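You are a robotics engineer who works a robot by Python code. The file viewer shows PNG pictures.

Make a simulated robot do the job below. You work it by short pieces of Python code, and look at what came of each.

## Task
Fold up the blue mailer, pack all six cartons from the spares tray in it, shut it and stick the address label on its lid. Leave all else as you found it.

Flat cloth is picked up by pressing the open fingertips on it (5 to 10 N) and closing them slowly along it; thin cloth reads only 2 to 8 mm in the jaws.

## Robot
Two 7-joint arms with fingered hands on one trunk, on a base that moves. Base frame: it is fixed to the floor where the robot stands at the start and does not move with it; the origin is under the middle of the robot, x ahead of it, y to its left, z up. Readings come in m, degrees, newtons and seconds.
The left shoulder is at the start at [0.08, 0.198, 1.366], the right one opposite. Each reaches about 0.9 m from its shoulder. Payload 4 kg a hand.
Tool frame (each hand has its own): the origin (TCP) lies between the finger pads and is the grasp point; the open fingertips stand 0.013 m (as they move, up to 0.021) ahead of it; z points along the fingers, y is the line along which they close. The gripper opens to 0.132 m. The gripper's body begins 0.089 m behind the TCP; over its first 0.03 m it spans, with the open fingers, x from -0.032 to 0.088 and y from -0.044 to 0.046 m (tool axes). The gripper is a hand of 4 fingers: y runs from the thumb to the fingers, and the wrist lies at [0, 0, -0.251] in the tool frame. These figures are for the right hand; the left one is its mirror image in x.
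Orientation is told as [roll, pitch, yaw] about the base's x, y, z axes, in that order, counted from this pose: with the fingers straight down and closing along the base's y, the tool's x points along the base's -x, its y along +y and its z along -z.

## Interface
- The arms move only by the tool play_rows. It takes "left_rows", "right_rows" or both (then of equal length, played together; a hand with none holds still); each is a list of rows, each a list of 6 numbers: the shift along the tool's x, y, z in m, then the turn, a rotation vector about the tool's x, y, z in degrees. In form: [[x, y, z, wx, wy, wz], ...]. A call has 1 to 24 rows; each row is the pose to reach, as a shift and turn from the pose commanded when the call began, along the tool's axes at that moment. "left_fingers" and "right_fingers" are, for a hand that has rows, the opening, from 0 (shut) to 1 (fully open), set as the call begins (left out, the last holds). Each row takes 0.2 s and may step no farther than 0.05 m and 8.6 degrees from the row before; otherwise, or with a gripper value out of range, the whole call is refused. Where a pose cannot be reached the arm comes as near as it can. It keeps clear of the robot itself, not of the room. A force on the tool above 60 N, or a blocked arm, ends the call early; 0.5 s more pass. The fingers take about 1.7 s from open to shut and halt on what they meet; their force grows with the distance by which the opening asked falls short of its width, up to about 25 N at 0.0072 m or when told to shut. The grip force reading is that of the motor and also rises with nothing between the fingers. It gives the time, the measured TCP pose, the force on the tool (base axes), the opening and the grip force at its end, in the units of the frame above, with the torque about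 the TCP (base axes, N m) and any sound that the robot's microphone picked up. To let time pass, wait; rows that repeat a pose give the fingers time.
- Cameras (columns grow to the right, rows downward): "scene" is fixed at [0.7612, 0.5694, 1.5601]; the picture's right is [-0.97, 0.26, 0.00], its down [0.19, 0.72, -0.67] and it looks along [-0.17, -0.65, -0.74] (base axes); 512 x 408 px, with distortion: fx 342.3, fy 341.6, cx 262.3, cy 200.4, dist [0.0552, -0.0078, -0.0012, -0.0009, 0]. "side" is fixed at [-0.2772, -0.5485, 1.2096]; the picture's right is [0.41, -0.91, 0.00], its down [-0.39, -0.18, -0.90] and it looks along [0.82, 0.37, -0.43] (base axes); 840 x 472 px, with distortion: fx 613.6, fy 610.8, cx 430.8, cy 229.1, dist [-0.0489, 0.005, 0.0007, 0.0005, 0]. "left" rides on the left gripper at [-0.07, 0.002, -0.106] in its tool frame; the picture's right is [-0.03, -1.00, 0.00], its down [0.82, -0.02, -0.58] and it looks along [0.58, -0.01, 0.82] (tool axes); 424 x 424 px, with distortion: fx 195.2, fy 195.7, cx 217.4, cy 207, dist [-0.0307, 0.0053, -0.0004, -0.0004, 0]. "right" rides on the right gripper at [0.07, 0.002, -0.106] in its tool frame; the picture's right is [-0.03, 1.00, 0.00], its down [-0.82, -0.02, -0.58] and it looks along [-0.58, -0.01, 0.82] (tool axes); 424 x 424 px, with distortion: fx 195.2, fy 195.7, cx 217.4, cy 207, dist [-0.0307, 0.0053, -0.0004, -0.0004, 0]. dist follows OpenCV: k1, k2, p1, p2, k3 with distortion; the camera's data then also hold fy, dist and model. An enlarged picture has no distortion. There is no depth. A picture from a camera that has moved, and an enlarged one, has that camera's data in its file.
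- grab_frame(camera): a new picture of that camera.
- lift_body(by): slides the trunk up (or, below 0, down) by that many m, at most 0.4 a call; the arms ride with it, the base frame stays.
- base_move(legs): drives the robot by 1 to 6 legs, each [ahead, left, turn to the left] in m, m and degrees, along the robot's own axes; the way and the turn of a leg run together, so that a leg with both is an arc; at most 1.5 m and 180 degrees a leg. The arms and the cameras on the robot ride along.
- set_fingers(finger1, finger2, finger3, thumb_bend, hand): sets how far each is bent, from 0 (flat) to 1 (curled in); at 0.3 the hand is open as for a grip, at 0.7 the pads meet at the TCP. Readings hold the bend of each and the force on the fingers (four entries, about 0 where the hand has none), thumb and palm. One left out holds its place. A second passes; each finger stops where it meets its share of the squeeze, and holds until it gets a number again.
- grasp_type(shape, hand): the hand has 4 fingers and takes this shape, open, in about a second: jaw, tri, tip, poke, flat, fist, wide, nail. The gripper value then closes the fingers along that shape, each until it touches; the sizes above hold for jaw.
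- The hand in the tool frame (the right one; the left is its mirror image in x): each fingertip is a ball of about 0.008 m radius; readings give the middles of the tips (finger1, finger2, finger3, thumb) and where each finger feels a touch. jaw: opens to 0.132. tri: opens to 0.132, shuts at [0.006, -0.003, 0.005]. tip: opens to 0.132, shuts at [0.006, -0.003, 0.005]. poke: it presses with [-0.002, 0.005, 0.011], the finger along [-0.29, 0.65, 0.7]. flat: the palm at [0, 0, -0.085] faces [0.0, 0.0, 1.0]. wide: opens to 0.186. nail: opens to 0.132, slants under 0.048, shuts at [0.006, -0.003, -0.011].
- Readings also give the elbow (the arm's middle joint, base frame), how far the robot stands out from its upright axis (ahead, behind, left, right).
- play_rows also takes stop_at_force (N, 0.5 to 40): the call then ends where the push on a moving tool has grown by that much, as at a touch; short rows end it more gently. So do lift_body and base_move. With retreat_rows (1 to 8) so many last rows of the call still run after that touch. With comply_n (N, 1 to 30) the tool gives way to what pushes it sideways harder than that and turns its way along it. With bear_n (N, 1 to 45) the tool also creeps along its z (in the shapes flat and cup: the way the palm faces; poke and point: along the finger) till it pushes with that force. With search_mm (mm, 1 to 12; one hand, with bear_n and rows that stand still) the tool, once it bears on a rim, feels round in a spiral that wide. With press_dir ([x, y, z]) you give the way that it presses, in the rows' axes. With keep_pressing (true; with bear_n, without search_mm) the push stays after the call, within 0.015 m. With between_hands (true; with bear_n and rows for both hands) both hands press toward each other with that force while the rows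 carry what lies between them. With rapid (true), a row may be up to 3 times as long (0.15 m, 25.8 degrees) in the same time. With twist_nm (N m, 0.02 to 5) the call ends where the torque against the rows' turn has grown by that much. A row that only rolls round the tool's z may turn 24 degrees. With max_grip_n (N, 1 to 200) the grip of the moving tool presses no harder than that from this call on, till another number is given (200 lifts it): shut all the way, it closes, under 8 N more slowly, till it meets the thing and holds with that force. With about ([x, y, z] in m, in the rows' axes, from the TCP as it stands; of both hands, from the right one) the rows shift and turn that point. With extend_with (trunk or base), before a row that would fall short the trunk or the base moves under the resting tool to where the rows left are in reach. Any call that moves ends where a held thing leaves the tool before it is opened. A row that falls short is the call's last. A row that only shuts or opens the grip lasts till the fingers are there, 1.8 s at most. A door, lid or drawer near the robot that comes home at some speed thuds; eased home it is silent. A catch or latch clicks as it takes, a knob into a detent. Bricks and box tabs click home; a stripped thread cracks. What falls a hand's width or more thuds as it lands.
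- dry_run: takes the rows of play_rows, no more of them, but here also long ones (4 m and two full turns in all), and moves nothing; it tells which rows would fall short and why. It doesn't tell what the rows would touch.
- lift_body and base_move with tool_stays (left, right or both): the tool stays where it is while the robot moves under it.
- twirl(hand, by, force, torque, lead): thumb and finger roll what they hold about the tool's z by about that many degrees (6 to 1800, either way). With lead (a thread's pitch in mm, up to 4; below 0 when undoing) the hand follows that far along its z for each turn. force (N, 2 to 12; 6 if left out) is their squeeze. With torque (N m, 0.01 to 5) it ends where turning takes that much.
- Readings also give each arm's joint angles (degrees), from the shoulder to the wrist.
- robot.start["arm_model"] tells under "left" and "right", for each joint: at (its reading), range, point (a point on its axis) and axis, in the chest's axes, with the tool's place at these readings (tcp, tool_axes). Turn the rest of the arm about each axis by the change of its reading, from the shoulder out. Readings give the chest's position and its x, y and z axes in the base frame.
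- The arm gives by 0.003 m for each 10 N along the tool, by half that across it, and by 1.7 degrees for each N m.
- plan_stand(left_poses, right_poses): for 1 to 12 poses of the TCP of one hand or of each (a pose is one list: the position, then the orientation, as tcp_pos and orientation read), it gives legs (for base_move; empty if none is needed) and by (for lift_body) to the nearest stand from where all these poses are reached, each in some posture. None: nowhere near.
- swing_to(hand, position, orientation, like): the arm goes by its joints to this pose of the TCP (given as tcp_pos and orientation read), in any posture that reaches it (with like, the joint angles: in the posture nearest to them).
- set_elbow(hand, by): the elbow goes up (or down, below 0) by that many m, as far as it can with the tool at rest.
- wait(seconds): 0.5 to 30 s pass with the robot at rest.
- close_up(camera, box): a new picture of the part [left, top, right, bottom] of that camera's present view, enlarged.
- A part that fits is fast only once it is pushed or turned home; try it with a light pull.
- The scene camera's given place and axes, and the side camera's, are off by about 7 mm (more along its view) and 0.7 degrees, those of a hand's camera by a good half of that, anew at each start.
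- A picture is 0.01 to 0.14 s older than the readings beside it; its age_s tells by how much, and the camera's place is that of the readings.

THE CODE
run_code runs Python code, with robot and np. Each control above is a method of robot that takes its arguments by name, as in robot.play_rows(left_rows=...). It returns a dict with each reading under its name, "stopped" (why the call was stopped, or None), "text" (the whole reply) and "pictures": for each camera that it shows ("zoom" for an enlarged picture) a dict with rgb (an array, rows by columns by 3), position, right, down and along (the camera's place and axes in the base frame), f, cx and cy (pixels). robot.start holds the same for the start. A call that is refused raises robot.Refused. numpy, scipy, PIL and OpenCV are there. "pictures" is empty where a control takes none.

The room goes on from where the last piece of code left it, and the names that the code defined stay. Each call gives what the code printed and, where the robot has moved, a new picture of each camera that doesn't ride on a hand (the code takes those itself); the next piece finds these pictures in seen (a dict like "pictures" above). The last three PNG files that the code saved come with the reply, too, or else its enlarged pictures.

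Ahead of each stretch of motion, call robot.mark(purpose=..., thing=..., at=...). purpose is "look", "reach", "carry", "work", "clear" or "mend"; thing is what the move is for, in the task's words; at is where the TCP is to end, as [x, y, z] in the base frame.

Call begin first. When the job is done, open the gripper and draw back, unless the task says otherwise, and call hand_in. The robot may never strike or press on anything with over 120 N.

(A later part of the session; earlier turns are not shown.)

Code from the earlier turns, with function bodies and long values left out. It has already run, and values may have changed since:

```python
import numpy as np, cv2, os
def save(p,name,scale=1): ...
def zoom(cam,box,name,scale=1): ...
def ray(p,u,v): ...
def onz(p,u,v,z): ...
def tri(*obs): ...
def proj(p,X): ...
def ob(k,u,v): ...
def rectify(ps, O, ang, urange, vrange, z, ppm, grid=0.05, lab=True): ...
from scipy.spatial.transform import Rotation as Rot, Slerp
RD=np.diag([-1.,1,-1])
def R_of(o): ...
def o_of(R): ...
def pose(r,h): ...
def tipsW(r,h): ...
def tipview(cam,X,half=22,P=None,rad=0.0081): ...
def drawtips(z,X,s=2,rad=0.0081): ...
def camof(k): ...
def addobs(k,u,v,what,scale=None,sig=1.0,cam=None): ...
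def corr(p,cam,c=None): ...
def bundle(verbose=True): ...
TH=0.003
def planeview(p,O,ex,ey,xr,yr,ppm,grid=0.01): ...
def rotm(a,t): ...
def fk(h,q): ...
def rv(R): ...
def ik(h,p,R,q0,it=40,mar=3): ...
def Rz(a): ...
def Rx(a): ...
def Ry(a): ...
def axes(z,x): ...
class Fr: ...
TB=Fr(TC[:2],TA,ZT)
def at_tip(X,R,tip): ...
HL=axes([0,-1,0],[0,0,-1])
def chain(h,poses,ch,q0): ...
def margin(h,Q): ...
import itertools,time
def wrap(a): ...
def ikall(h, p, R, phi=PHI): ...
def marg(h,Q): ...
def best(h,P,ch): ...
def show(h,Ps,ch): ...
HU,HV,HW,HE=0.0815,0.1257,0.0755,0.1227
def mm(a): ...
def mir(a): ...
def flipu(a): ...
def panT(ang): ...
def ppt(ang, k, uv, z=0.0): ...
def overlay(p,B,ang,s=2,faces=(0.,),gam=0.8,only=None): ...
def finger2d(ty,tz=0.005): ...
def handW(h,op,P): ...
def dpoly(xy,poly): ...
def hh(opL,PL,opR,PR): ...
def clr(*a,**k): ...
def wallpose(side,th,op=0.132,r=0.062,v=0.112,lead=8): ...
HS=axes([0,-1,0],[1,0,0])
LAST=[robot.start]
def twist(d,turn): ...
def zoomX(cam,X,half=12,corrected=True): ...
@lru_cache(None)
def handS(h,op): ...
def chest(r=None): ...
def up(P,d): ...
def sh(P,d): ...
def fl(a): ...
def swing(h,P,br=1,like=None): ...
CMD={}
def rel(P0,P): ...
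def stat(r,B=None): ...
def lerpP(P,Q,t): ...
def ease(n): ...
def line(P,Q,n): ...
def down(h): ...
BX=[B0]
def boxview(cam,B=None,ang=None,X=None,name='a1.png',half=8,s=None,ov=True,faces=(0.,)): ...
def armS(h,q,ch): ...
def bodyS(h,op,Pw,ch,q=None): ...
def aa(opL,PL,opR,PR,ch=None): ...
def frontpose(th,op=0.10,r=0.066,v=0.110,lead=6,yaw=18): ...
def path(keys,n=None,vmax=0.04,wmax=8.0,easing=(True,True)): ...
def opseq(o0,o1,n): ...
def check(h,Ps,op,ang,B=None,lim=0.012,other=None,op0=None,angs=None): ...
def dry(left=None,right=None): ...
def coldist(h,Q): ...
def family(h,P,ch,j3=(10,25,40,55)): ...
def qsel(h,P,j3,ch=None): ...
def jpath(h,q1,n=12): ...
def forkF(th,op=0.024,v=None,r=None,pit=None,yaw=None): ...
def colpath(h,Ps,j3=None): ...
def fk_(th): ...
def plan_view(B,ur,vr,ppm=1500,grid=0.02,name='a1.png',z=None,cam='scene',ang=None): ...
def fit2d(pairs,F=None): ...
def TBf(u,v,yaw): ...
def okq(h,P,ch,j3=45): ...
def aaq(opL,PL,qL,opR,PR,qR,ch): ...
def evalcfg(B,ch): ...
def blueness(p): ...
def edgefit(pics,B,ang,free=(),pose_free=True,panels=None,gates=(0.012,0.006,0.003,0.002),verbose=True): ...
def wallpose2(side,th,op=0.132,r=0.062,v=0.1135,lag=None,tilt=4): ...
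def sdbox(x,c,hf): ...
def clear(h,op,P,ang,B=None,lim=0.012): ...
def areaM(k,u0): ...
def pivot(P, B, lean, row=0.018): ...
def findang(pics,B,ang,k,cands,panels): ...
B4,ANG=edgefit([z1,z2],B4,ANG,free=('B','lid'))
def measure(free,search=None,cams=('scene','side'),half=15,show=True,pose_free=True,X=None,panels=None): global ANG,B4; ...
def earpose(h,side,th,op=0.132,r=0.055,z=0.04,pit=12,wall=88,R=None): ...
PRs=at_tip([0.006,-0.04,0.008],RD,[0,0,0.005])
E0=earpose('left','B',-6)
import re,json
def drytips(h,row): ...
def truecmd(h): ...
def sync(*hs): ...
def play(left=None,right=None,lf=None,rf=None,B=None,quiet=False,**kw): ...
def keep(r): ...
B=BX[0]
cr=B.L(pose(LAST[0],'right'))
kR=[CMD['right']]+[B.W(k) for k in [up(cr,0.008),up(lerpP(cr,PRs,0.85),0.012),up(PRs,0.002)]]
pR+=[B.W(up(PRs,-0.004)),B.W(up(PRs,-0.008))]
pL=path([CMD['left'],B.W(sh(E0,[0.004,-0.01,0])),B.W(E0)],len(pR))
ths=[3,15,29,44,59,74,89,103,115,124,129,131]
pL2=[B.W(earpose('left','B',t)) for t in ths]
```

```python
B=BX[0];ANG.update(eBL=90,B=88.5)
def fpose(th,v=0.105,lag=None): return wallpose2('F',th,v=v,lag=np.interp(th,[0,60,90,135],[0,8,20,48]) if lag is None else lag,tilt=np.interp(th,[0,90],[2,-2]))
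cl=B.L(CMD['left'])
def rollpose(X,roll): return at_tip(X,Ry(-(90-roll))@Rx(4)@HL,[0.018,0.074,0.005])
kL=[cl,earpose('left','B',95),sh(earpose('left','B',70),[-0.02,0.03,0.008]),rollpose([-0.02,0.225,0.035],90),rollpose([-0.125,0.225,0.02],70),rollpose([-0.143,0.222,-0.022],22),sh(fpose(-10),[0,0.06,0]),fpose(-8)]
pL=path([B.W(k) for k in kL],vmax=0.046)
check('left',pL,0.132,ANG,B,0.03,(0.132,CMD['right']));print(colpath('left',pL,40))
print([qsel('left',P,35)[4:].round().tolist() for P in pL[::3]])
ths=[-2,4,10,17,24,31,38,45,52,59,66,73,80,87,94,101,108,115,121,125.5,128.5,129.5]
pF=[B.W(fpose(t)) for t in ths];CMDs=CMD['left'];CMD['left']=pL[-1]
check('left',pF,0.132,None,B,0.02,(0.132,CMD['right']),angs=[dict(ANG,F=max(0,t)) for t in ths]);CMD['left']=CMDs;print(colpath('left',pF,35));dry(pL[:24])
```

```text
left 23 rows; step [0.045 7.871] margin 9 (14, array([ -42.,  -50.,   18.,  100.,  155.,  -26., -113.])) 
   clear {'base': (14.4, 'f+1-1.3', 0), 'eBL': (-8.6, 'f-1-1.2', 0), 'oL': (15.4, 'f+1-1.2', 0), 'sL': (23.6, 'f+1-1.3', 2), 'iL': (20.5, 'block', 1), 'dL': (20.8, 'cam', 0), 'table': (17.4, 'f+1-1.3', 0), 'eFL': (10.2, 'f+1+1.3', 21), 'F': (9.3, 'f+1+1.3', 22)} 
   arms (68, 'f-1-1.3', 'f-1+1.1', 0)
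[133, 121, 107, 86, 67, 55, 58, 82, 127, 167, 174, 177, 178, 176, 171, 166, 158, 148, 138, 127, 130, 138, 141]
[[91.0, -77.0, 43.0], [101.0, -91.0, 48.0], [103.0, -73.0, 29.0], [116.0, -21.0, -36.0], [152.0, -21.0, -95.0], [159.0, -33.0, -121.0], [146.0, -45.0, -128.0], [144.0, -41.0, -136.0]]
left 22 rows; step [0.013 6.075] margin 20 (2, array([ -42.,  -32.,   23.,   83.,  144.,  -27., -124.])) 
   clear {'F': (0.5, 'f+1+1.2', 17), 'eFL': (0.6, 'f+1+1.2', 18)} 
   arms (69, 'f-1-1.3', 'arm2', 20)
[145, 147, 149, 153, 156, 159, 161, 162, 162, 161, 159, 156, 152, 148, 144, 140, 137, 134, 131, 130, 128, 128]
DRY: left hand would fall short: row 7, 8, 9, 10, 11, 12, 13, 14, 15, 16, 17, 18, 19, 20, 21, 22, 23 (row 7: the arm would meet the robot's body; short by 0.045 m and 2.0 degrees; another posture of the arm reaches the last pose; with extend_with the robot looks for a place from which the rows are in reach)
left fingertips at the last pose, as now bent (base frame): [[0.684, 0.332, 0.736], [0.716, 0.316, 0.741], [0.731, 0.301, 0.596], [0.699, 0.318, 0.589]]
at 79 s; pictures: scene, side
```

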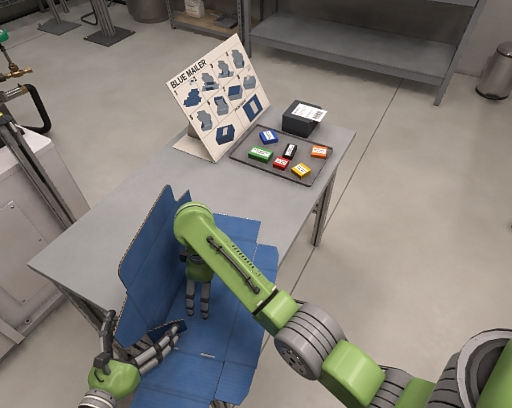

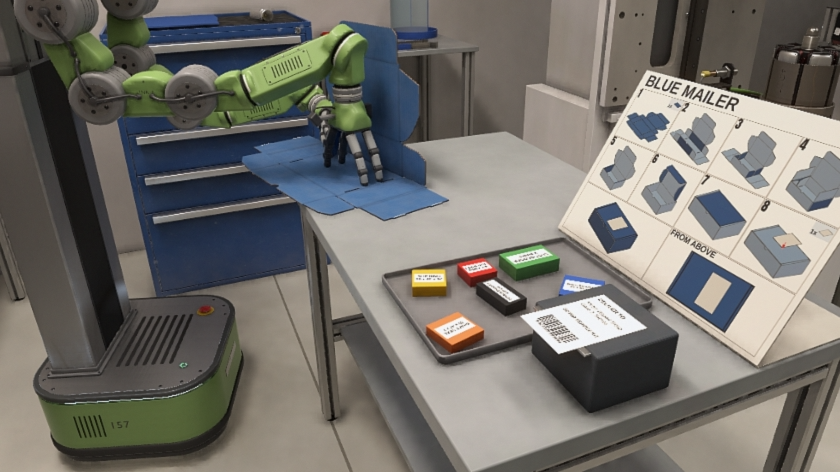

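```python
c,a=chest();print('shoulders in box',B.l(c+Rz(a)@np.array([.079,.1976,0])),B.l(c+Rz(a)@np.array([.079,-.1976,0])))
def rollpose(X,roll,pit=4): return at_tip(X,Rx(pit)@Ry(-(90-roll))@HL,[0.018,0.074,0.005])
kL=[cl,earpose('left','B',95),sh(earpose('left','B',70),[-0.02,0.02,0.008]),rollpose([-0.02,0.2,0.035],90,20),rollpose([-0.125,0.215,0.02],70,15),rollpose([-0.143,0.218,-0.022],22,5),sh(fpose(-10),[0,0.06,0]),fpose(-8)]
side=[at_tip([0,v,z],Rx(pit)@HS,[0,0.028,0.005]) for pit,v,z in [(0,0.29,-0.04),(0,0.245,-0.04),(10,0.21,0.07),(15,0.135,0.116),(60,0.087,0.088),(90,0.11,0.02)]]
TEST=[B.W(k) for k in kL[2:]+[fpose(t) for t in (20,60,130)]+[earpose('left','F',t) for t in (0,130)]+side]
res=[]
for du,dv,hd,zc in itertools.product([-0.39,-0.44],[0.18,0.24,0.30,0.36],[-40,-50,-60,-70],[1.117,1.17]):
    cc=TB.w([du,dv,0]);cc[2]=zc;ch=(cc,hd)
    o=np.array([okq('left',P,ch,45)[1:] for P in TEST]);oR=okq('right',CMD['right'],ch)[1]
    res.append((min(o[:,0].min(),oR,(o[:,1].min()-80)/1.5),du,dv,hd,zc,oR,o[:,0].astype(int),o[:,1].astype(int)))
res.sort(key=lambda r:-r[0])
for r_ in res[:10]: print(np.round(r_[:6],2),*r_[6:])
```

```text
shoulders in box [-0.2304  0.5565  0.3549] [-0.4415  0.2224  0.3549]
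[ 23.45  -0.44   0.18 -40.     1.12  23.45] [50 41 25 33 34 30 40 40 44 36 48 42 44 47 51 42 27] [169 127 146 136 140 151 157 160 144 145 146 119 129 126 147 199 227]
[ 21.25  -0.44   0.24 -40.     1.12  25.2 ] [47 45 35 35 29 25 35 44 51 40 48 44 44 51 50 48 21] [175 142 158 153 152 159 161 164 153 159 154 126 138 136 157 208 251]
[ 21.25  -0.44   0.18 -40.     1.17  32.8 ] [44 39 28 32 26 21 27 41 44 32 49 35 33 49 50 51 30] [172 126 146 136 144 161 156 159 144 145 145 139 150 126 144 190 227]
[ 20.33  -0.39   0.24 -40.     1.12  21.  ] [52 39 27 33 28 22 30 43 44 37 48 40 45 45 50 46 27] [153 148 180 166 161 162 168 164 160 161 158 110 124 128 148 191 221]
[ 16.39  -0.44   0.18 -50.     1.17  33.01] [51 33 20 30 26 19 24 39 41 29 41 40 39 45 48 46 30] [151 106 138 120 130 145 148 152 131 131 132 114 123 104 126 181 211]
[ 15.84  -0.39   0.18 -40.     1.17  26.14] [52 32 20 30 22 15 19 39 41 29 40 40 40 43 46 44 30] [146 132 177 149 148 156 165 161 152 156 152 110 121 113 134 175 199]
[ 15.55  -0.44   0.3  -50.     1.12  27.68] [50 45 37 36 24 15 22 48 51 40 50 45 44 47 48 45 16] [167 141 159 156 152 162 160 161 152 159 154 116 130 132 155 214 266]
[ 15.46  -0.44   0.24 -50.     1.12  27.68] [50 39 26 33 28 26 31 42 44 36 48 43 44 47 51 45 27] [156 128 155 145 142 151 157 159 144 148 145 103 116 117 142 201 238]
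[ 12.36  -0.44   0.24 -50.     1.17  33.01] [46 38 28 32 18 12 16 41 44 32 49 40 38 44 53 52 31] [158 127 154 147 146 163 156 159 144 148 145 118 131 117 139 194 239]
[ 12.22  -0.39   0.18 -40.     1.12  15.31] [48 32 20 24 31 29 34 35 40 27 42 40 42 42 49 38 21] [146 132 179 155 151 158 161 162 153 157 151  98 109 113 136 184 204]
at 79 s; pictures: none, as the robot has not moved
```

```python
robot.mark(purpose='clear',thing='blue mailer: let the back-left ear spring back',at=fl(B.W(kL[2])[0]))
pL=path([CMD['left']]+[B.W(k) for k in kL[1:3]],5)
r=play(pL)
x,y,hd=r['robot x, y, heading'];goal=TB.w([-0.425,0.205,0])[:2]
leg=twist(Rz(-hd)[:2,:2]@(goal-[x,y]),-40-hd);print(leg)
robot.mark(purpose='reach',thing='blue mailer, front wall: room for the left arm',at=fl(CMD['left'][0]))
r=keep(robot.base_move(legs=[leg],tool_stays='both'));sync();stat(r,B);print(r['robot x, y, heading'])
zs=measure(('B','eBL'),{'eBL':(70,110,['eBL'])})
```

```text
L [ 90.1 179.9  49.2] z [-0.   -0.98 -0.2 ] F [ 0.2 -0.1  0.3] M [-0.    0.03 -0.03] op 0.1314 grip 0.2 ff [0.1, 0.0, 0.0, 0.0, 0.1, 0.1] q [ 10 -21  46  79  97 -86  44]
R [  8.6 -39.1  12.1] z [ 0.  0. -1.] F [-0.6  1.7 13.8] M [ 0.08  0.05 -0.08] op 0.1312 grip 0.1 ff [3.7, 3.5, 2.0, 0.1, 4.2, 0.0] q [  -2   17   60   34   56 -143  -64]
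t 80.1 chest z 1.1166
[-0.03556126502466539, 0.022544613221776692, 19.6]
L [ 91.4 180.8  50.3] z [ 0.01 -0.98 -0.2 ] F [ 0.8  0.1 -0.5] M [-0.01 -0.02 -0.02] op 0.1314 grip 0.1 ff [0.0, 0.0, 0.0, 0.0, 0.0, 0.0] q [-16   3  38  59  93 -77  38]
R [  8.3 -39.9  12.8] z [ 0.  0. -1.] F [-2.2  1.8 15.6] M [0.03 0.07 0.04] op 0.1319 grip 0.0 ff [4.1, 4.2, 2.5, 0.0, 5.2, 0.0] q [  24   10   66   35   58 -145  -68]
t 83.5 chest z 1.117
[0.6256, 0.7676, -39.6]
shift [ 0.1 -0. ] yaw -0.0 {'B': (np.float64(85.0), np.float64(0.0)), 'eBL': (np.float64(84.8), np.float64(0.2))} | n {'F': 41, 'eBL': 18, 'eBR': 15, 'eFL': 19, 'eFR': 24, 'iL': 3, 'iR': 41, 'lid': 2, 'dL': 27, 'dR': 30, 'tuck': 65} med 0.36
at 84 s; pictures: scene, side, a1.png, a2.png
```

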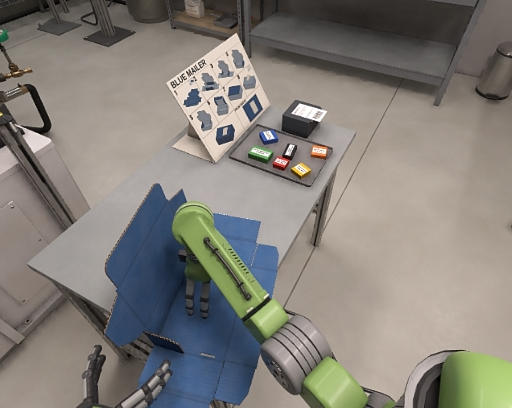

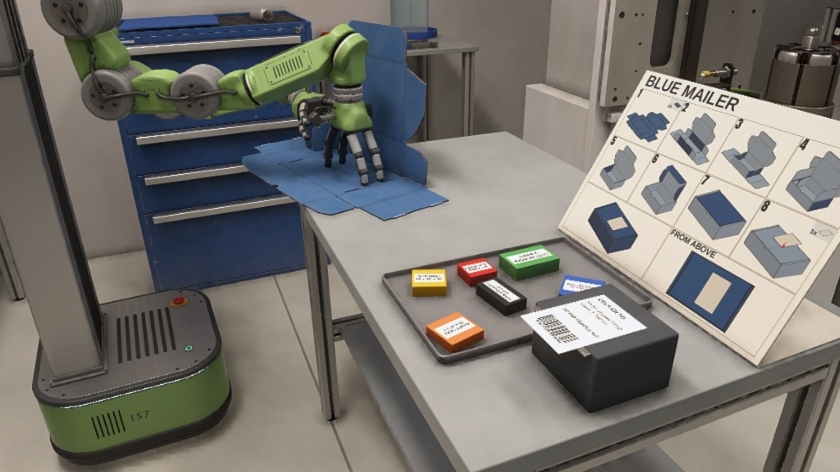

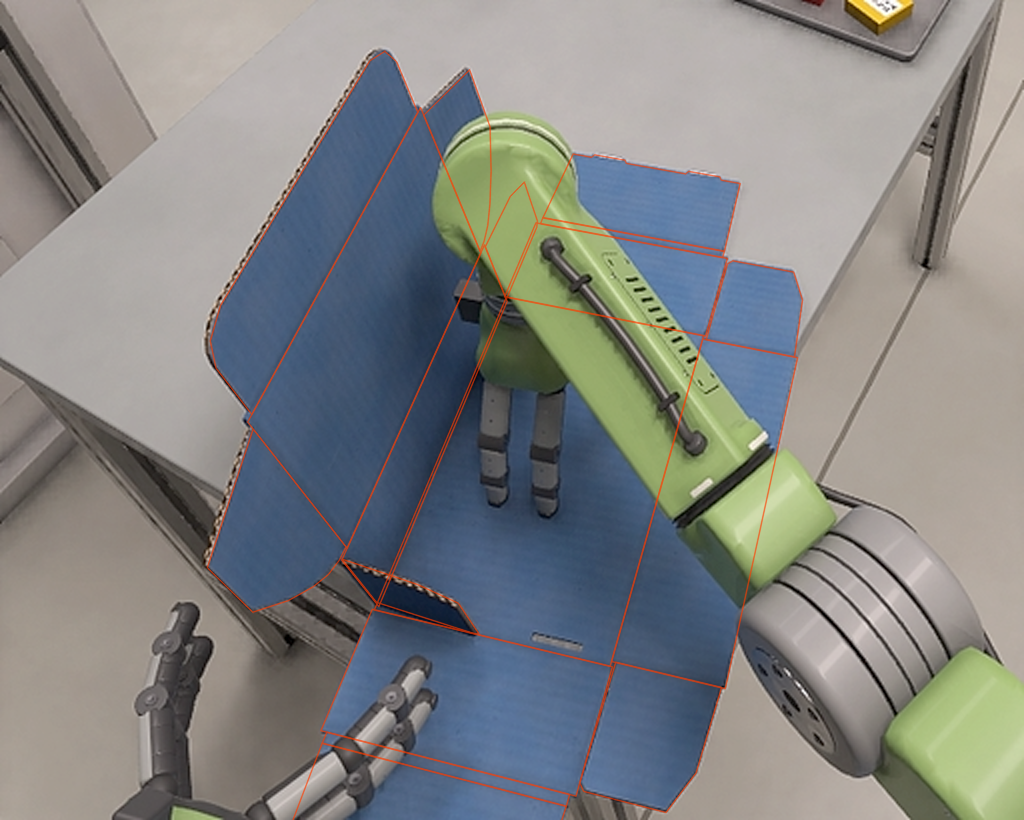

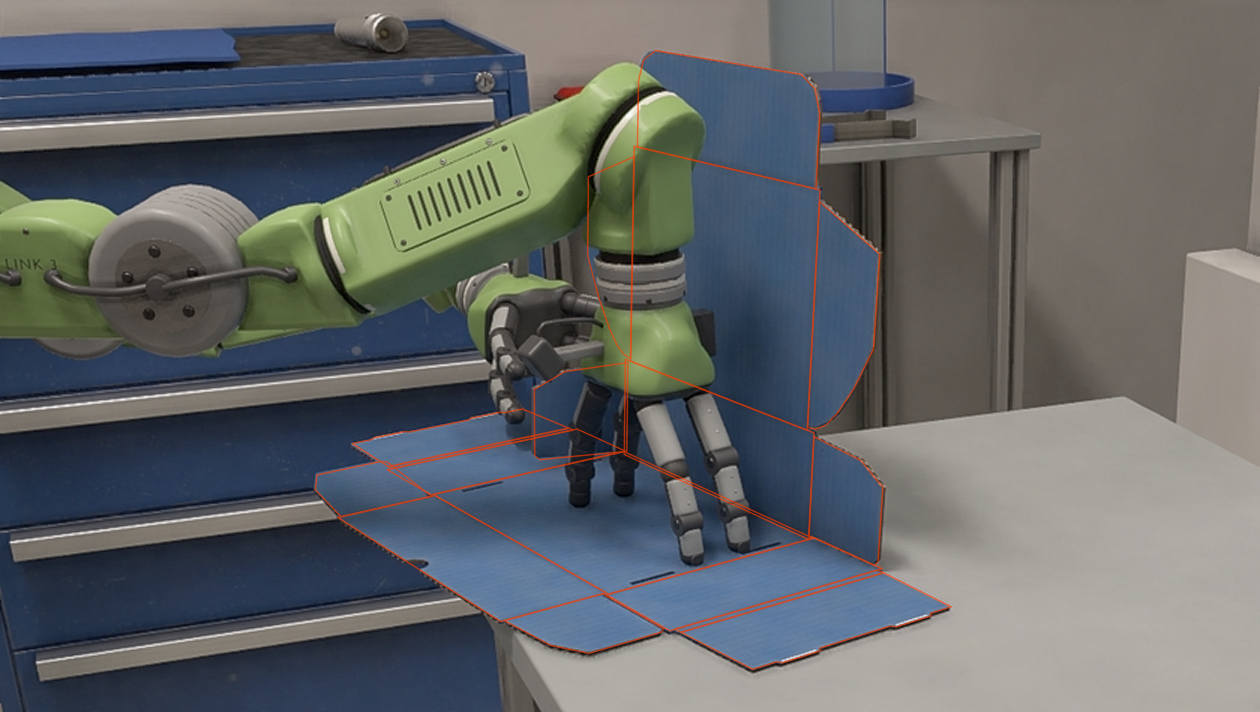

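```python
B=BX[0]
pL=path([CMD['left']]+[B.W(k) for k in kL[3:]],vmax=0.046)
check('left',pL,0.132,ANG,B,0.03,(0.132,CMD['right']));print(colpath('left',pL,40))
print([qsel('left',P,35)[4:].round().tolist() for P in pL[::2]]);dry(pL)
```

```text
left 21 rows; step [0.046 7.918] margin 27 (9, array([-44., -39.,  28., 103.,  78., -42.,  -4.])) 
   clear {'oL': (24.0, 'f+1-1.3', 0), 'sL': (25.5, 'f+1+1.3', 3), 'iL': (25.6, 'f+1+1.3', 5), 'eFL': (4.6, 'f+1+1.3', 9), 'F': (9.3, 'f+1+1.3', 20)} 
   arms (82, 'f-1-1.3', 'arm1', 4)
[160, 150, 140, 135, 136, 144, 151, 160, 159, 157, 154, 152, 150, 148, 148, 147, 149, 148, 150, 154, 155]
[[91.0, -77.0, 43.0], [81.0, -77.0, 56.0], [70.0, -75.0, 64.0], [61.0, -56.0, 46.0], [71.0, -43.0, 12.0], [90.0, -41.0, -25.0], [106.0, -42.0, -58.0], [117.0, -45.0, -84.0], [126.0, -48.0, -107.0], [134.0, -50.0, -125.0], [139.0, -45.0, -129.0]]
DRY: every row is in reach
left fingertips at the last pose, as now bent (base frame): [[0.684, 0.332, 0.736], [0.716, 0.315, 0.741], [0.731, 0.301, 0.596], [0.699, 0.317, 0.589]]
at 84 s; pictures: scene, side
```

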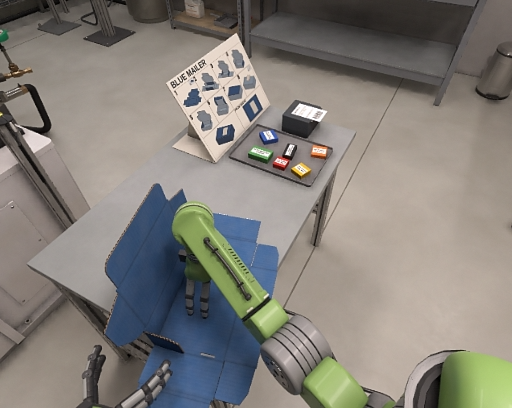

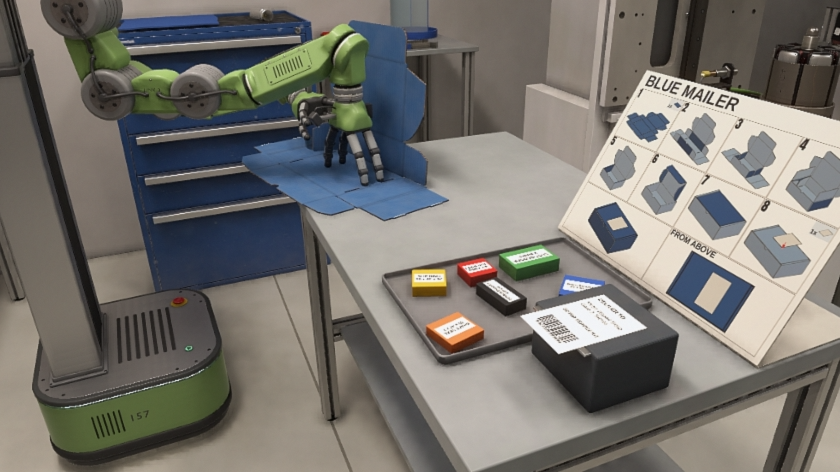

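```python
kL[4]=sh(kL[4],[0,0.008,0]);kL[5]=sh(kL[5],[0,0.007,0])
pL=path([CMD['left']]+[B.W(k) for k in kL[3:]],vmax=0.046)
pR=[up(CMD['right'],-0.0035*min(1,max(0,(i-len(pL)+6)/5))) for i in range(len(pL))]
robot.mark(purpose='reach',thing='blue mailer, front wall',at=fl(pL[-1][0]))
r=play(pL,pR)
if not r['stopped']:
    ths=[-3,3,10,17,24,31,38,45,52,59,66,73,80,87,94,101,108,115,121,126.5,131,133.5,134.5]
    pF=[B.W(fpose(t)) for t in ths]
    check('left',pF,0.132,None,B,0.02,(0.132,CMD['right']),angs=[dict(ANG,F=max(0,t)) for t in ths]);dry(pF)
    z=boxview('side',name='a1.png')
```

```text
L [-149.6  106.6  -98. ] z [-0.01 -1.    0.04] F [ 0.4  0.9 -0.9] M [ 0.01 -0.    0.  ] op 0.1314 grip 0.1 ff [0.0, 0.1, 0.0, 0.1, 0.1, 0.0] q [ -48    2    0   72  131  -41 -122]
R [  8.3 -41.3  12.7] z [ 0.  0. -1.] F [-0.   0.3  7.9] M [ 0.09 -0.01 -0.01] op 0.1316 grip 0.0 ff [1.9, 2.9, 1.1, 0.0, 2.7, 0.0] q [  24   10   66   35   58 -145  -69]
t 88.3 chest z 1.1169
left 23 rows; step [0.013 6.075] margin 30 (0, array([ -49.,  -11.,   24.,   58.,  134.,  -41., -121.])) 
   clear {'F': (0.5, 'f+1+1.2', 17), 'eFL': (0.6, 'f+1+1.2', 18)} 
   arms (43, 'cam', 'arm1', 12)
DRY: every row is in reach
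left fingertips at the last pose, as now bent (base frame): [[0.8, 0.272, 0.848], [0.801, 0.271, 0.812], [0.673, 0.342, 0.804], [0.67, 0.344, 0.84]]
at 88 s; pictures: scene, side, a1.png
```

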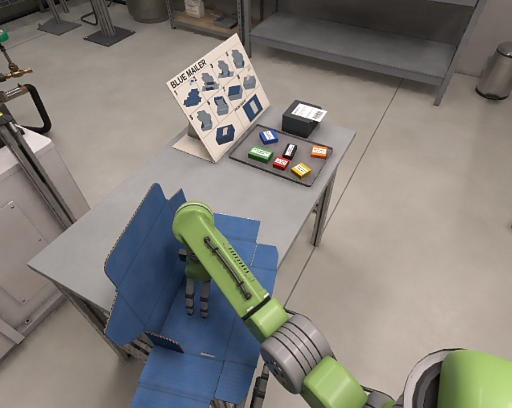

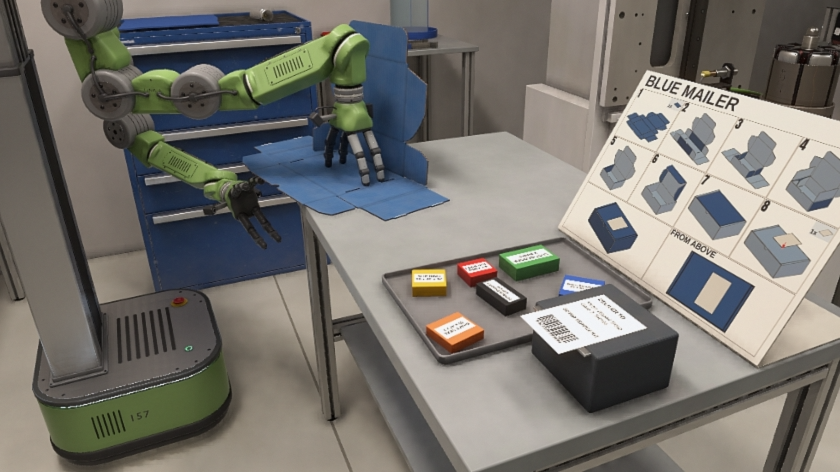

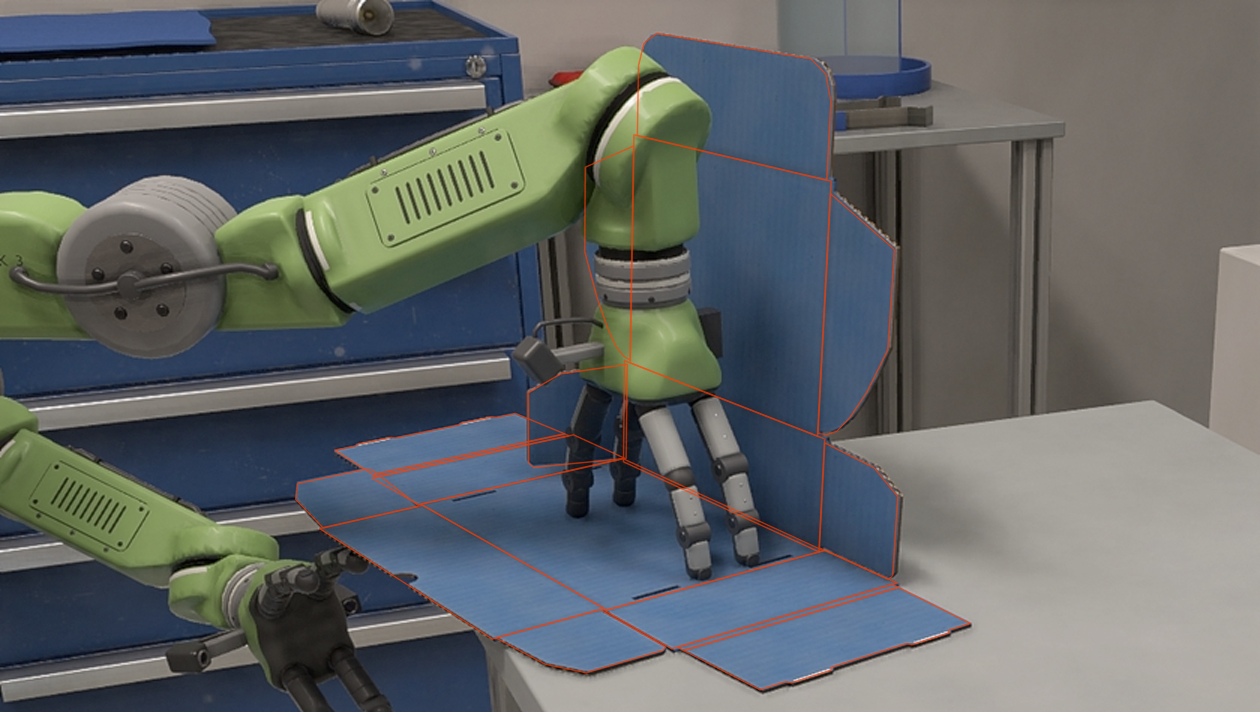

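```python
pF=[B.W(fpose(-6))]+pF
pR=[up(CMD['right'],-0.007*min(1,(i+1)/2)) for i in range(len(pF))]
robot.mark(purpose='work',thing='blue mailer: fold the front wall up',at=fl(pF[-1][0]))
r=play(pF,pR);ANG['F']=130
zs=measure(('B','F'),{'F':(110,140,['F','eFR'])})
```

```text
L [-122.2  111.7   67.4] z [-0.04 -1.    0.  ] F [-4.8 -0.7  1.8] M [-0.   -0.04 -0.03] op 0.1316 grip 0.1 ff [0.0, 4.7, 0.0, 0.0, 0.0, 0.1] q [-42 -24  47  74  92 -44  20]
R [ 11.  -40.1  13. ] z [ 0.01 -0.   -1.  ] F [ 1.2  0.7 18.9] M [ 0.21 -0.01 -0.17] op 0.1307 grip 0.0 ff [5.2, 5.4, 3.2, 0.0, 5.3, 0.0] q [  24   10   66   35   58 -144  -69]
t 93.6 chest z 1.1174
shift [ 2.6 -0.1] yaw -0.64 {'B': (np.float64(84.7), np.float64(0.0)), 'F': (np.float64(129.7), np.float64(0.5))} | n {'F': 3, 'eBL': 19, 'eBR': 15, 'eFL': 1, 'eFR': 11, 'iL': 7, 'iR': 41, 'lid': 1, 'dL': 25, 'dR': 32, 'tuck': 68} med 0.29
at 94 s; pictures: scene, side, a1.png, a2.png
```

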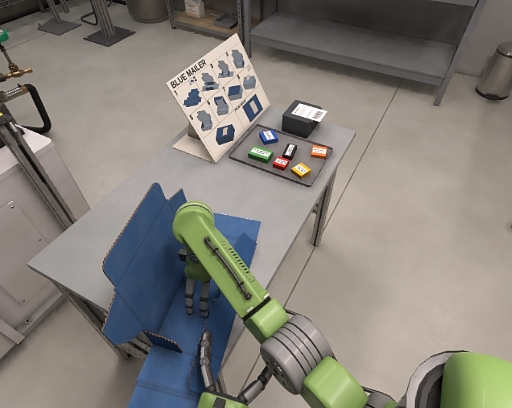

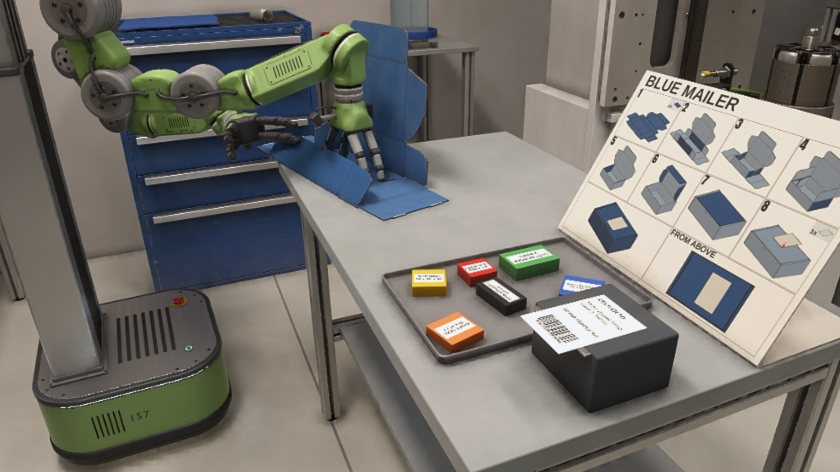

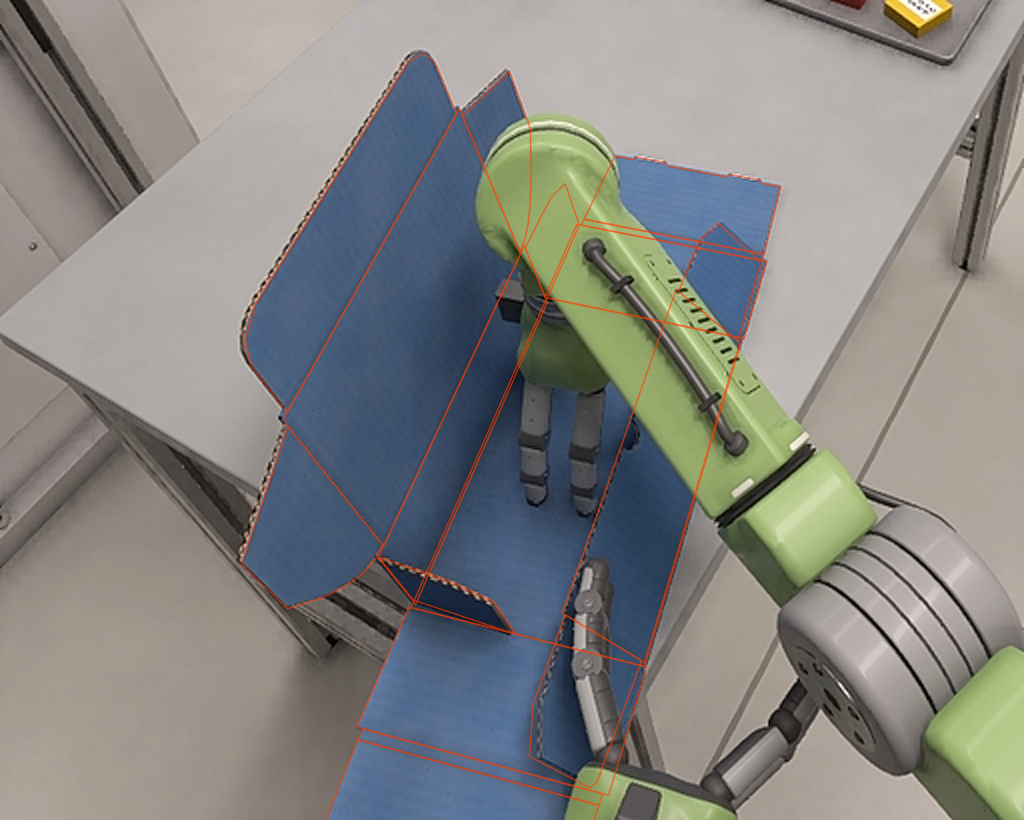

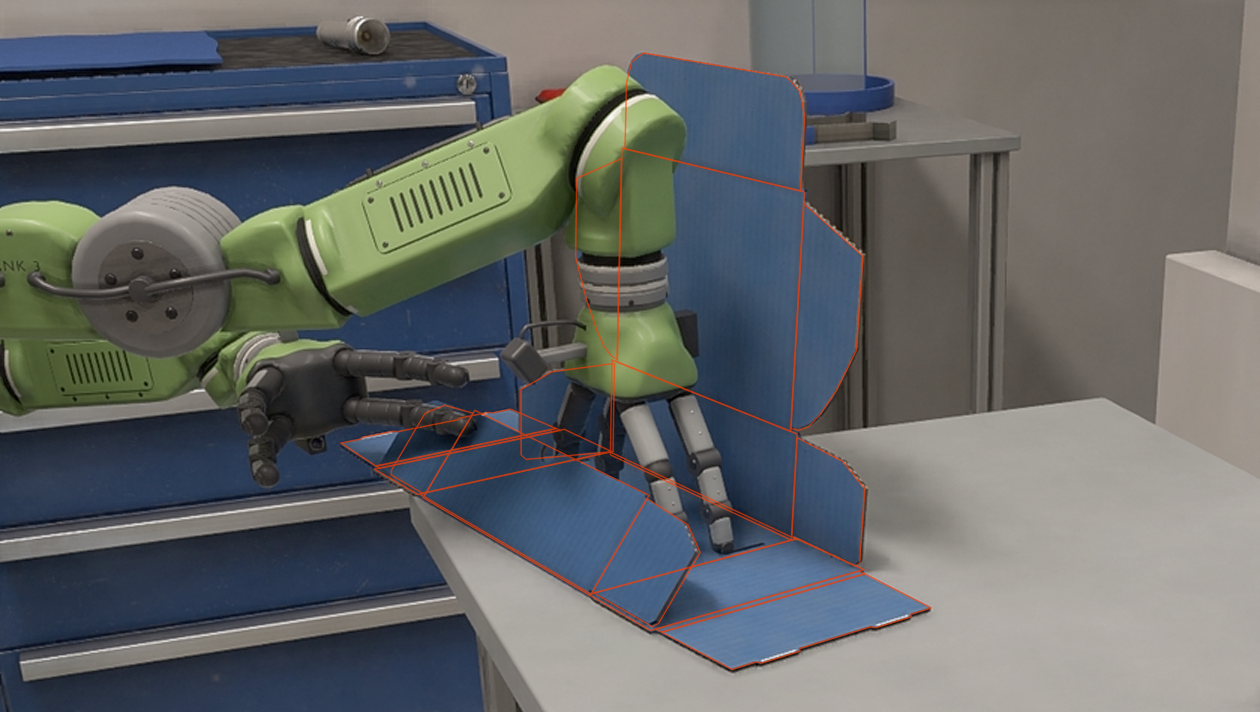

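```python
B=BX[0]
kL=[fpose(118),sh(fpose(100),[0,0.008,0]),sh(earpose('left','F',-8,wall=86),[-0.004,-0.035,0.008]),earpose('left','F',-8,wall=86)]
pL=path([CMD['left']]+[B.W(k) for k in kL],vmax=0.022)
check('left',pL[3:],0.132,dict(ANG,F=87),B,0.02,(0.132,CMD['right']))
robot.mark(purpose='reach',thing='blue mailer, front-left ear',at=fl(pL[-1][0]))
r=play(pL);ANG['F']=87
zs=measure(('B','F','eFL'),{'F':(75,100,['F','eFR','eFL'])})
```

```text
left 6 rows; step [0.049 9.834] margin 36 (5, array([-44., -26.,  24., 110.,  65., -52.,  54.])) 
   clear {'F': (-2.1, 'f+1+1.3', 0), 'eFL': (-2.1, 'f+1+1.3', 0), 'oL': (19.6, 'f+1+1.3', 5)} 
   arms (53, 'cam', 'arm1', 1)
L [-176.5  180.1   40. ] z [ 0.   -0.98 -0.21] F [ 0.5 -0.9 -0.7] M [-0.02 -0.05  0.01] op 0.1318 grip 0.1 ff [0.0, 0.0, 0.0, 0.1, 0.0, 0.0] q [-44 -48  61  85  72 -45  40]
R [  9.  -39.8  13. ] z [ 0.  0. -1.] F [ 1.1  1.  19.2] M [ 0.26  0.1  -0.06] op 0.1312 grip 0.2 ff [8.9, 2.6, 3.2, 0.1, 4.7, 0.0] q [  24   11   66   35   58 -144  -69]
t 95.9 chest z 1.1174
shift [-0.  0.] yaw -0.03 {'B': (np.float64(84.8), np.float64(0.0)), 'F': (np.float64(86.5), np.float64(0.1)), 'eFL': (np.float64(4.2), np.float64(0.3))} | n {'F': 36, 'eBL': 18, 'eBR': 15, 'eFL': 17, 'eFR': 26, 'iL': 6, 'iR': 39, 'lid': 1, 'dL': 26, 'dR': 33, 'tuck': 69} med 0.34
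at 96 s; pictures: scene, side, a1.png, a2.png
```

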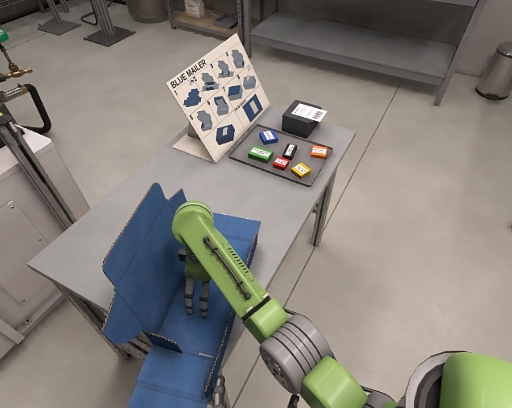

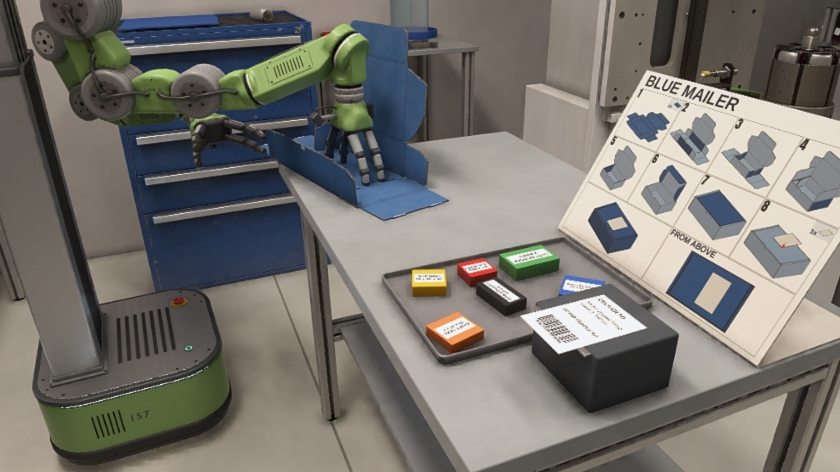

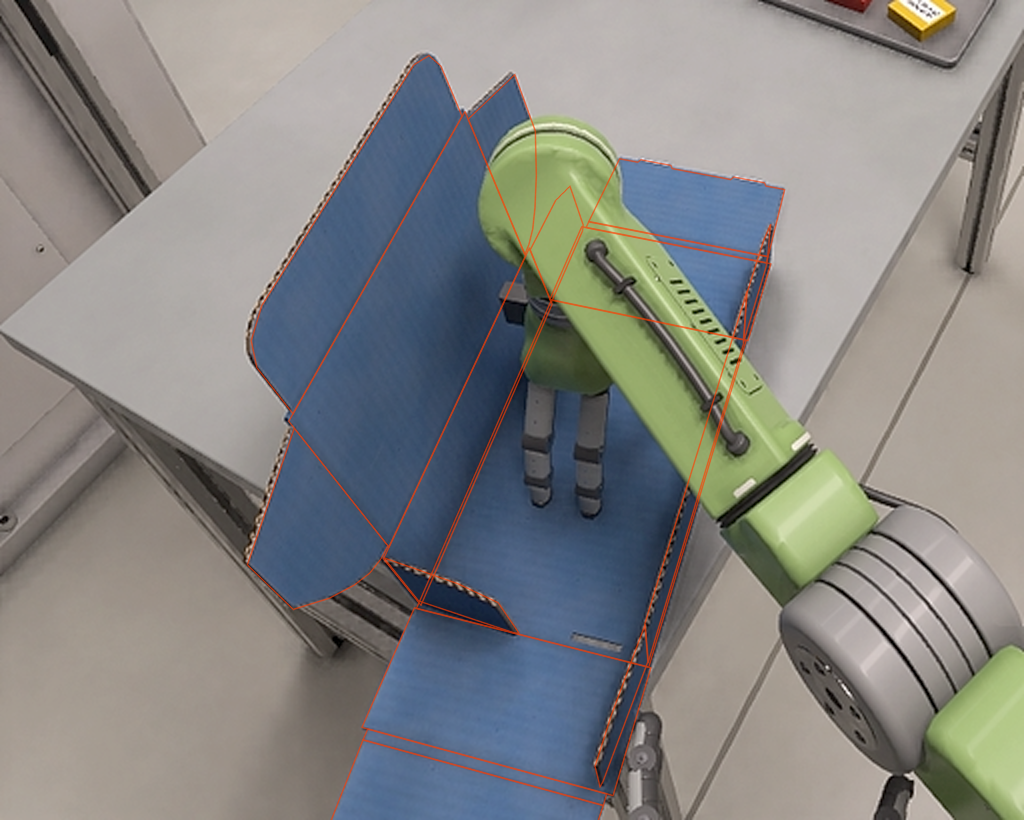

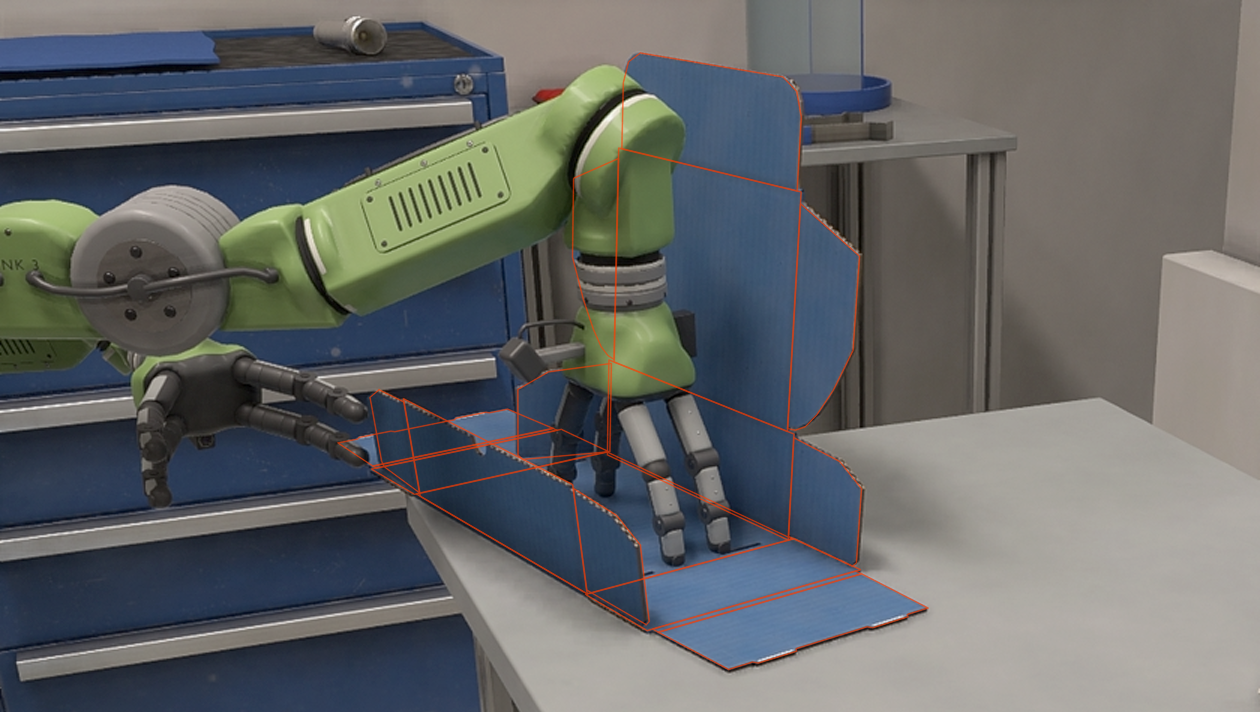

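```python
B=BX[0]
ths=[2,14,28,43,58,73,88,102,115,124,130,132]
pL=[B.W(earpose('left','F',t,wall=87)) for t in ths]+[B.W(earpose('left','F',t,wall=87)) for t in (128,115,98)]+[B.W(sh(earpose('left','F',80,wall=87),[0.005,d,0.003])) for d in (0.01,0.025)]
check('left',pL,0.132,None,B,0.02,(0.132,CMD['right']),angs=[dict(ANG,F=87,eFL=t) for t in ths+[128,115,98,87,87]])
robot.mark(purpose='work',thing='blue mailer: fold the front-left ear in',at=fl(pL[11][0]))
r=play(pL);ANG['eFL']=86
zs=measure(('B','F','eFL','eBL'),{'eFL':(70,105,['eFL'])})
from scipy.optimize import minimize
def chain2(q):
    P=[np.array([HV,-TH/2])];a=0
    for L,t in zip((0.0756,0.0064,0.0755),q): a+=t;P.append(P[-1]+L*np.array([np.cos(a),np.sin(a)]))
    return np.array(P)
def hand2(v,z,pit,op):
    P=(np.array([0,v,z]),Rx(pit)@HS);X,r_,N=handW('left',op,P);m=np.abs(X[:,0])<0.06;m&=(X[:,0]>=0);return X[m][:,1:],r_[m],N[m]
def sim2(traj,q0=(0,0,0),qp0=(0,0,0),s=np.radians(43),My=0.16):
    q=np.array(q0,float);qp=np.array(qp0,float);k=My/s;log=[]
    for st in traj:
        C,r_,N=hand2(*st)
        def pen(q):
            P=chain2(q);a=P[:-1];ab=P[1:]-a;t=np.clip(((C[:,None]-a)*ab).sum(-1)/(ab**2).sum(-1),0,1)
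            d=np.linalg.norm(C[:,None]-a-t[...,None]*ab,axis=-1);return np.maximum(r_[:,None]+TH/2-d,0),P,t
        def E(q):
            p,P,_=pen(q);d=np.abs(q-qp);e=np.where(d<s,0.5*k*d*d,My*(d-s/2)+0.01*(d-s)**2).sum()
            e+=1500*(p**2).sum()+20*max(q[0]-np.pi/2,0)**2+5*(np.maximum(q[1:]-np.radians(100),0)**2).sum()
            if P[3,0]<0.117: e+=3000*min(P[3,1],0)**2
            elif q[0]>1: e+=3000*max(P[3,0]-0.1197,0)**2*(P[3,1]<0.06)
            return e*100
        o=minimize(E,q,method='L-BFGS-B',bounds=[(x-0.2,x+0.2) for x in q]);q=o.x;qp=np.clip(qp,q-s,q+s)
        p,P,t=pen(q);ct={}
        for i,j in zip(*np.nonzero(p>1e-5)): key=(str(N[i])[3:],'osi'[j]);ct[key]=(round(ct.get(key,(0,))[0]+3000*p[i,j],1),round(float(t[i,j]),2))
        log.append((st,q.copy(),P,ct))
    return log
def draw2(log,idx,name,ppm=900):
    T=[]
    for i in idx:
        st,q,P,ct=log[i];im=np.full((300,300,3),255,np.uint8);f=lambda p:(int((0.34-p[0])*ppm),int((0.23-p[1])*ppm))
        cv2.line(im,f((0.02,-0.0015)),f((HV,-0.0015)),(0,0,200),2);C,r_,N=hand2(*st)
        for c_,rr in zip(C,r_): cv2.circle(im,f(c_),int(rr*ppm),(130,130,130),1)
        for a_,b_ in zip(P[:-1],P[1:]): cv2.line(im,f(a_),f(b_),(0,0,255),2)
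        cv2.putText(im,'%d: %s'%(i,np.degrees(q).round().astype(int)),(5,290),0,0.45,(0,0,0),1);T.append(im)
    while len(T)%4: T.append(T[0]*0+255)
    save(np.vstack([np.hstack(T[i:i+4]) for i in range(0,len(T),4)]),name)
```

```text
left 17 rows; step [0.028 0.047] margin 37 (0, array([-42., -27.,  25., 109.,  68., -54.,  53.])) 
   clear {'eFL': (0.6, 'f-1+1.3', 0), 'oL': (12.7, 'f+1+1.3', 1), 'sL': (16.0, 'f+1+1.2', 1), 'iL': (17.1, 'f+1+1.2', 1), 'table': (18.2, 'f+1+1.3', 11), 'base': (15.2, 'f+1+1.3', 11)} 
   arms (53, 'f+1+1.3', 'f+1+1.1', 11)
L [-100.1  175.    44.7] z [ 0.   -0.98 -0.21] F [-0.3 -0.4  0.4] M [ 0.01 -0.   -0.01] op 0.1316 grip 0.1 ff [0.0, 0.0, 0.0, 0.1, 0.0, 0.0] q [-33 -37  60  76  81 -58  39]
R [  9.  -40.1  12.8] z [ 0.  0. -1.] F [ 1.   0.2 19.3] M [ 0.26  0.19 -0.1 ] op 0.1313 grip 0.0 ff [8.8, 2.6, 2.1, 0.0, 6.0, 0.0] q [  24   11   65   35   57 -144  -69]
t 99.8 chest z 1.1203
shift [-0.1 -0.1] yaw 0.02 {'B': (np.float64(84.7), np.float64(0.0)), 'F': (np.float64(84.4), np.float64(0.1)), 'eFL': (np.float64(82.7), np.float64(0.3)), 'eBL': (np.float64(84.9), np.float64(0.2))} | n {'F': 38, 'eBL': 17, 'eBR': 15, 'eFL': 15, 'eFR': 21, 'iL': 9, 'iR': 39, 'lid': 1, 'dL': 26, 'dR': 33, 'tuck': 67} med 0.33
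at 100 s; pictures: scene, side, a1.png, a2.png
```

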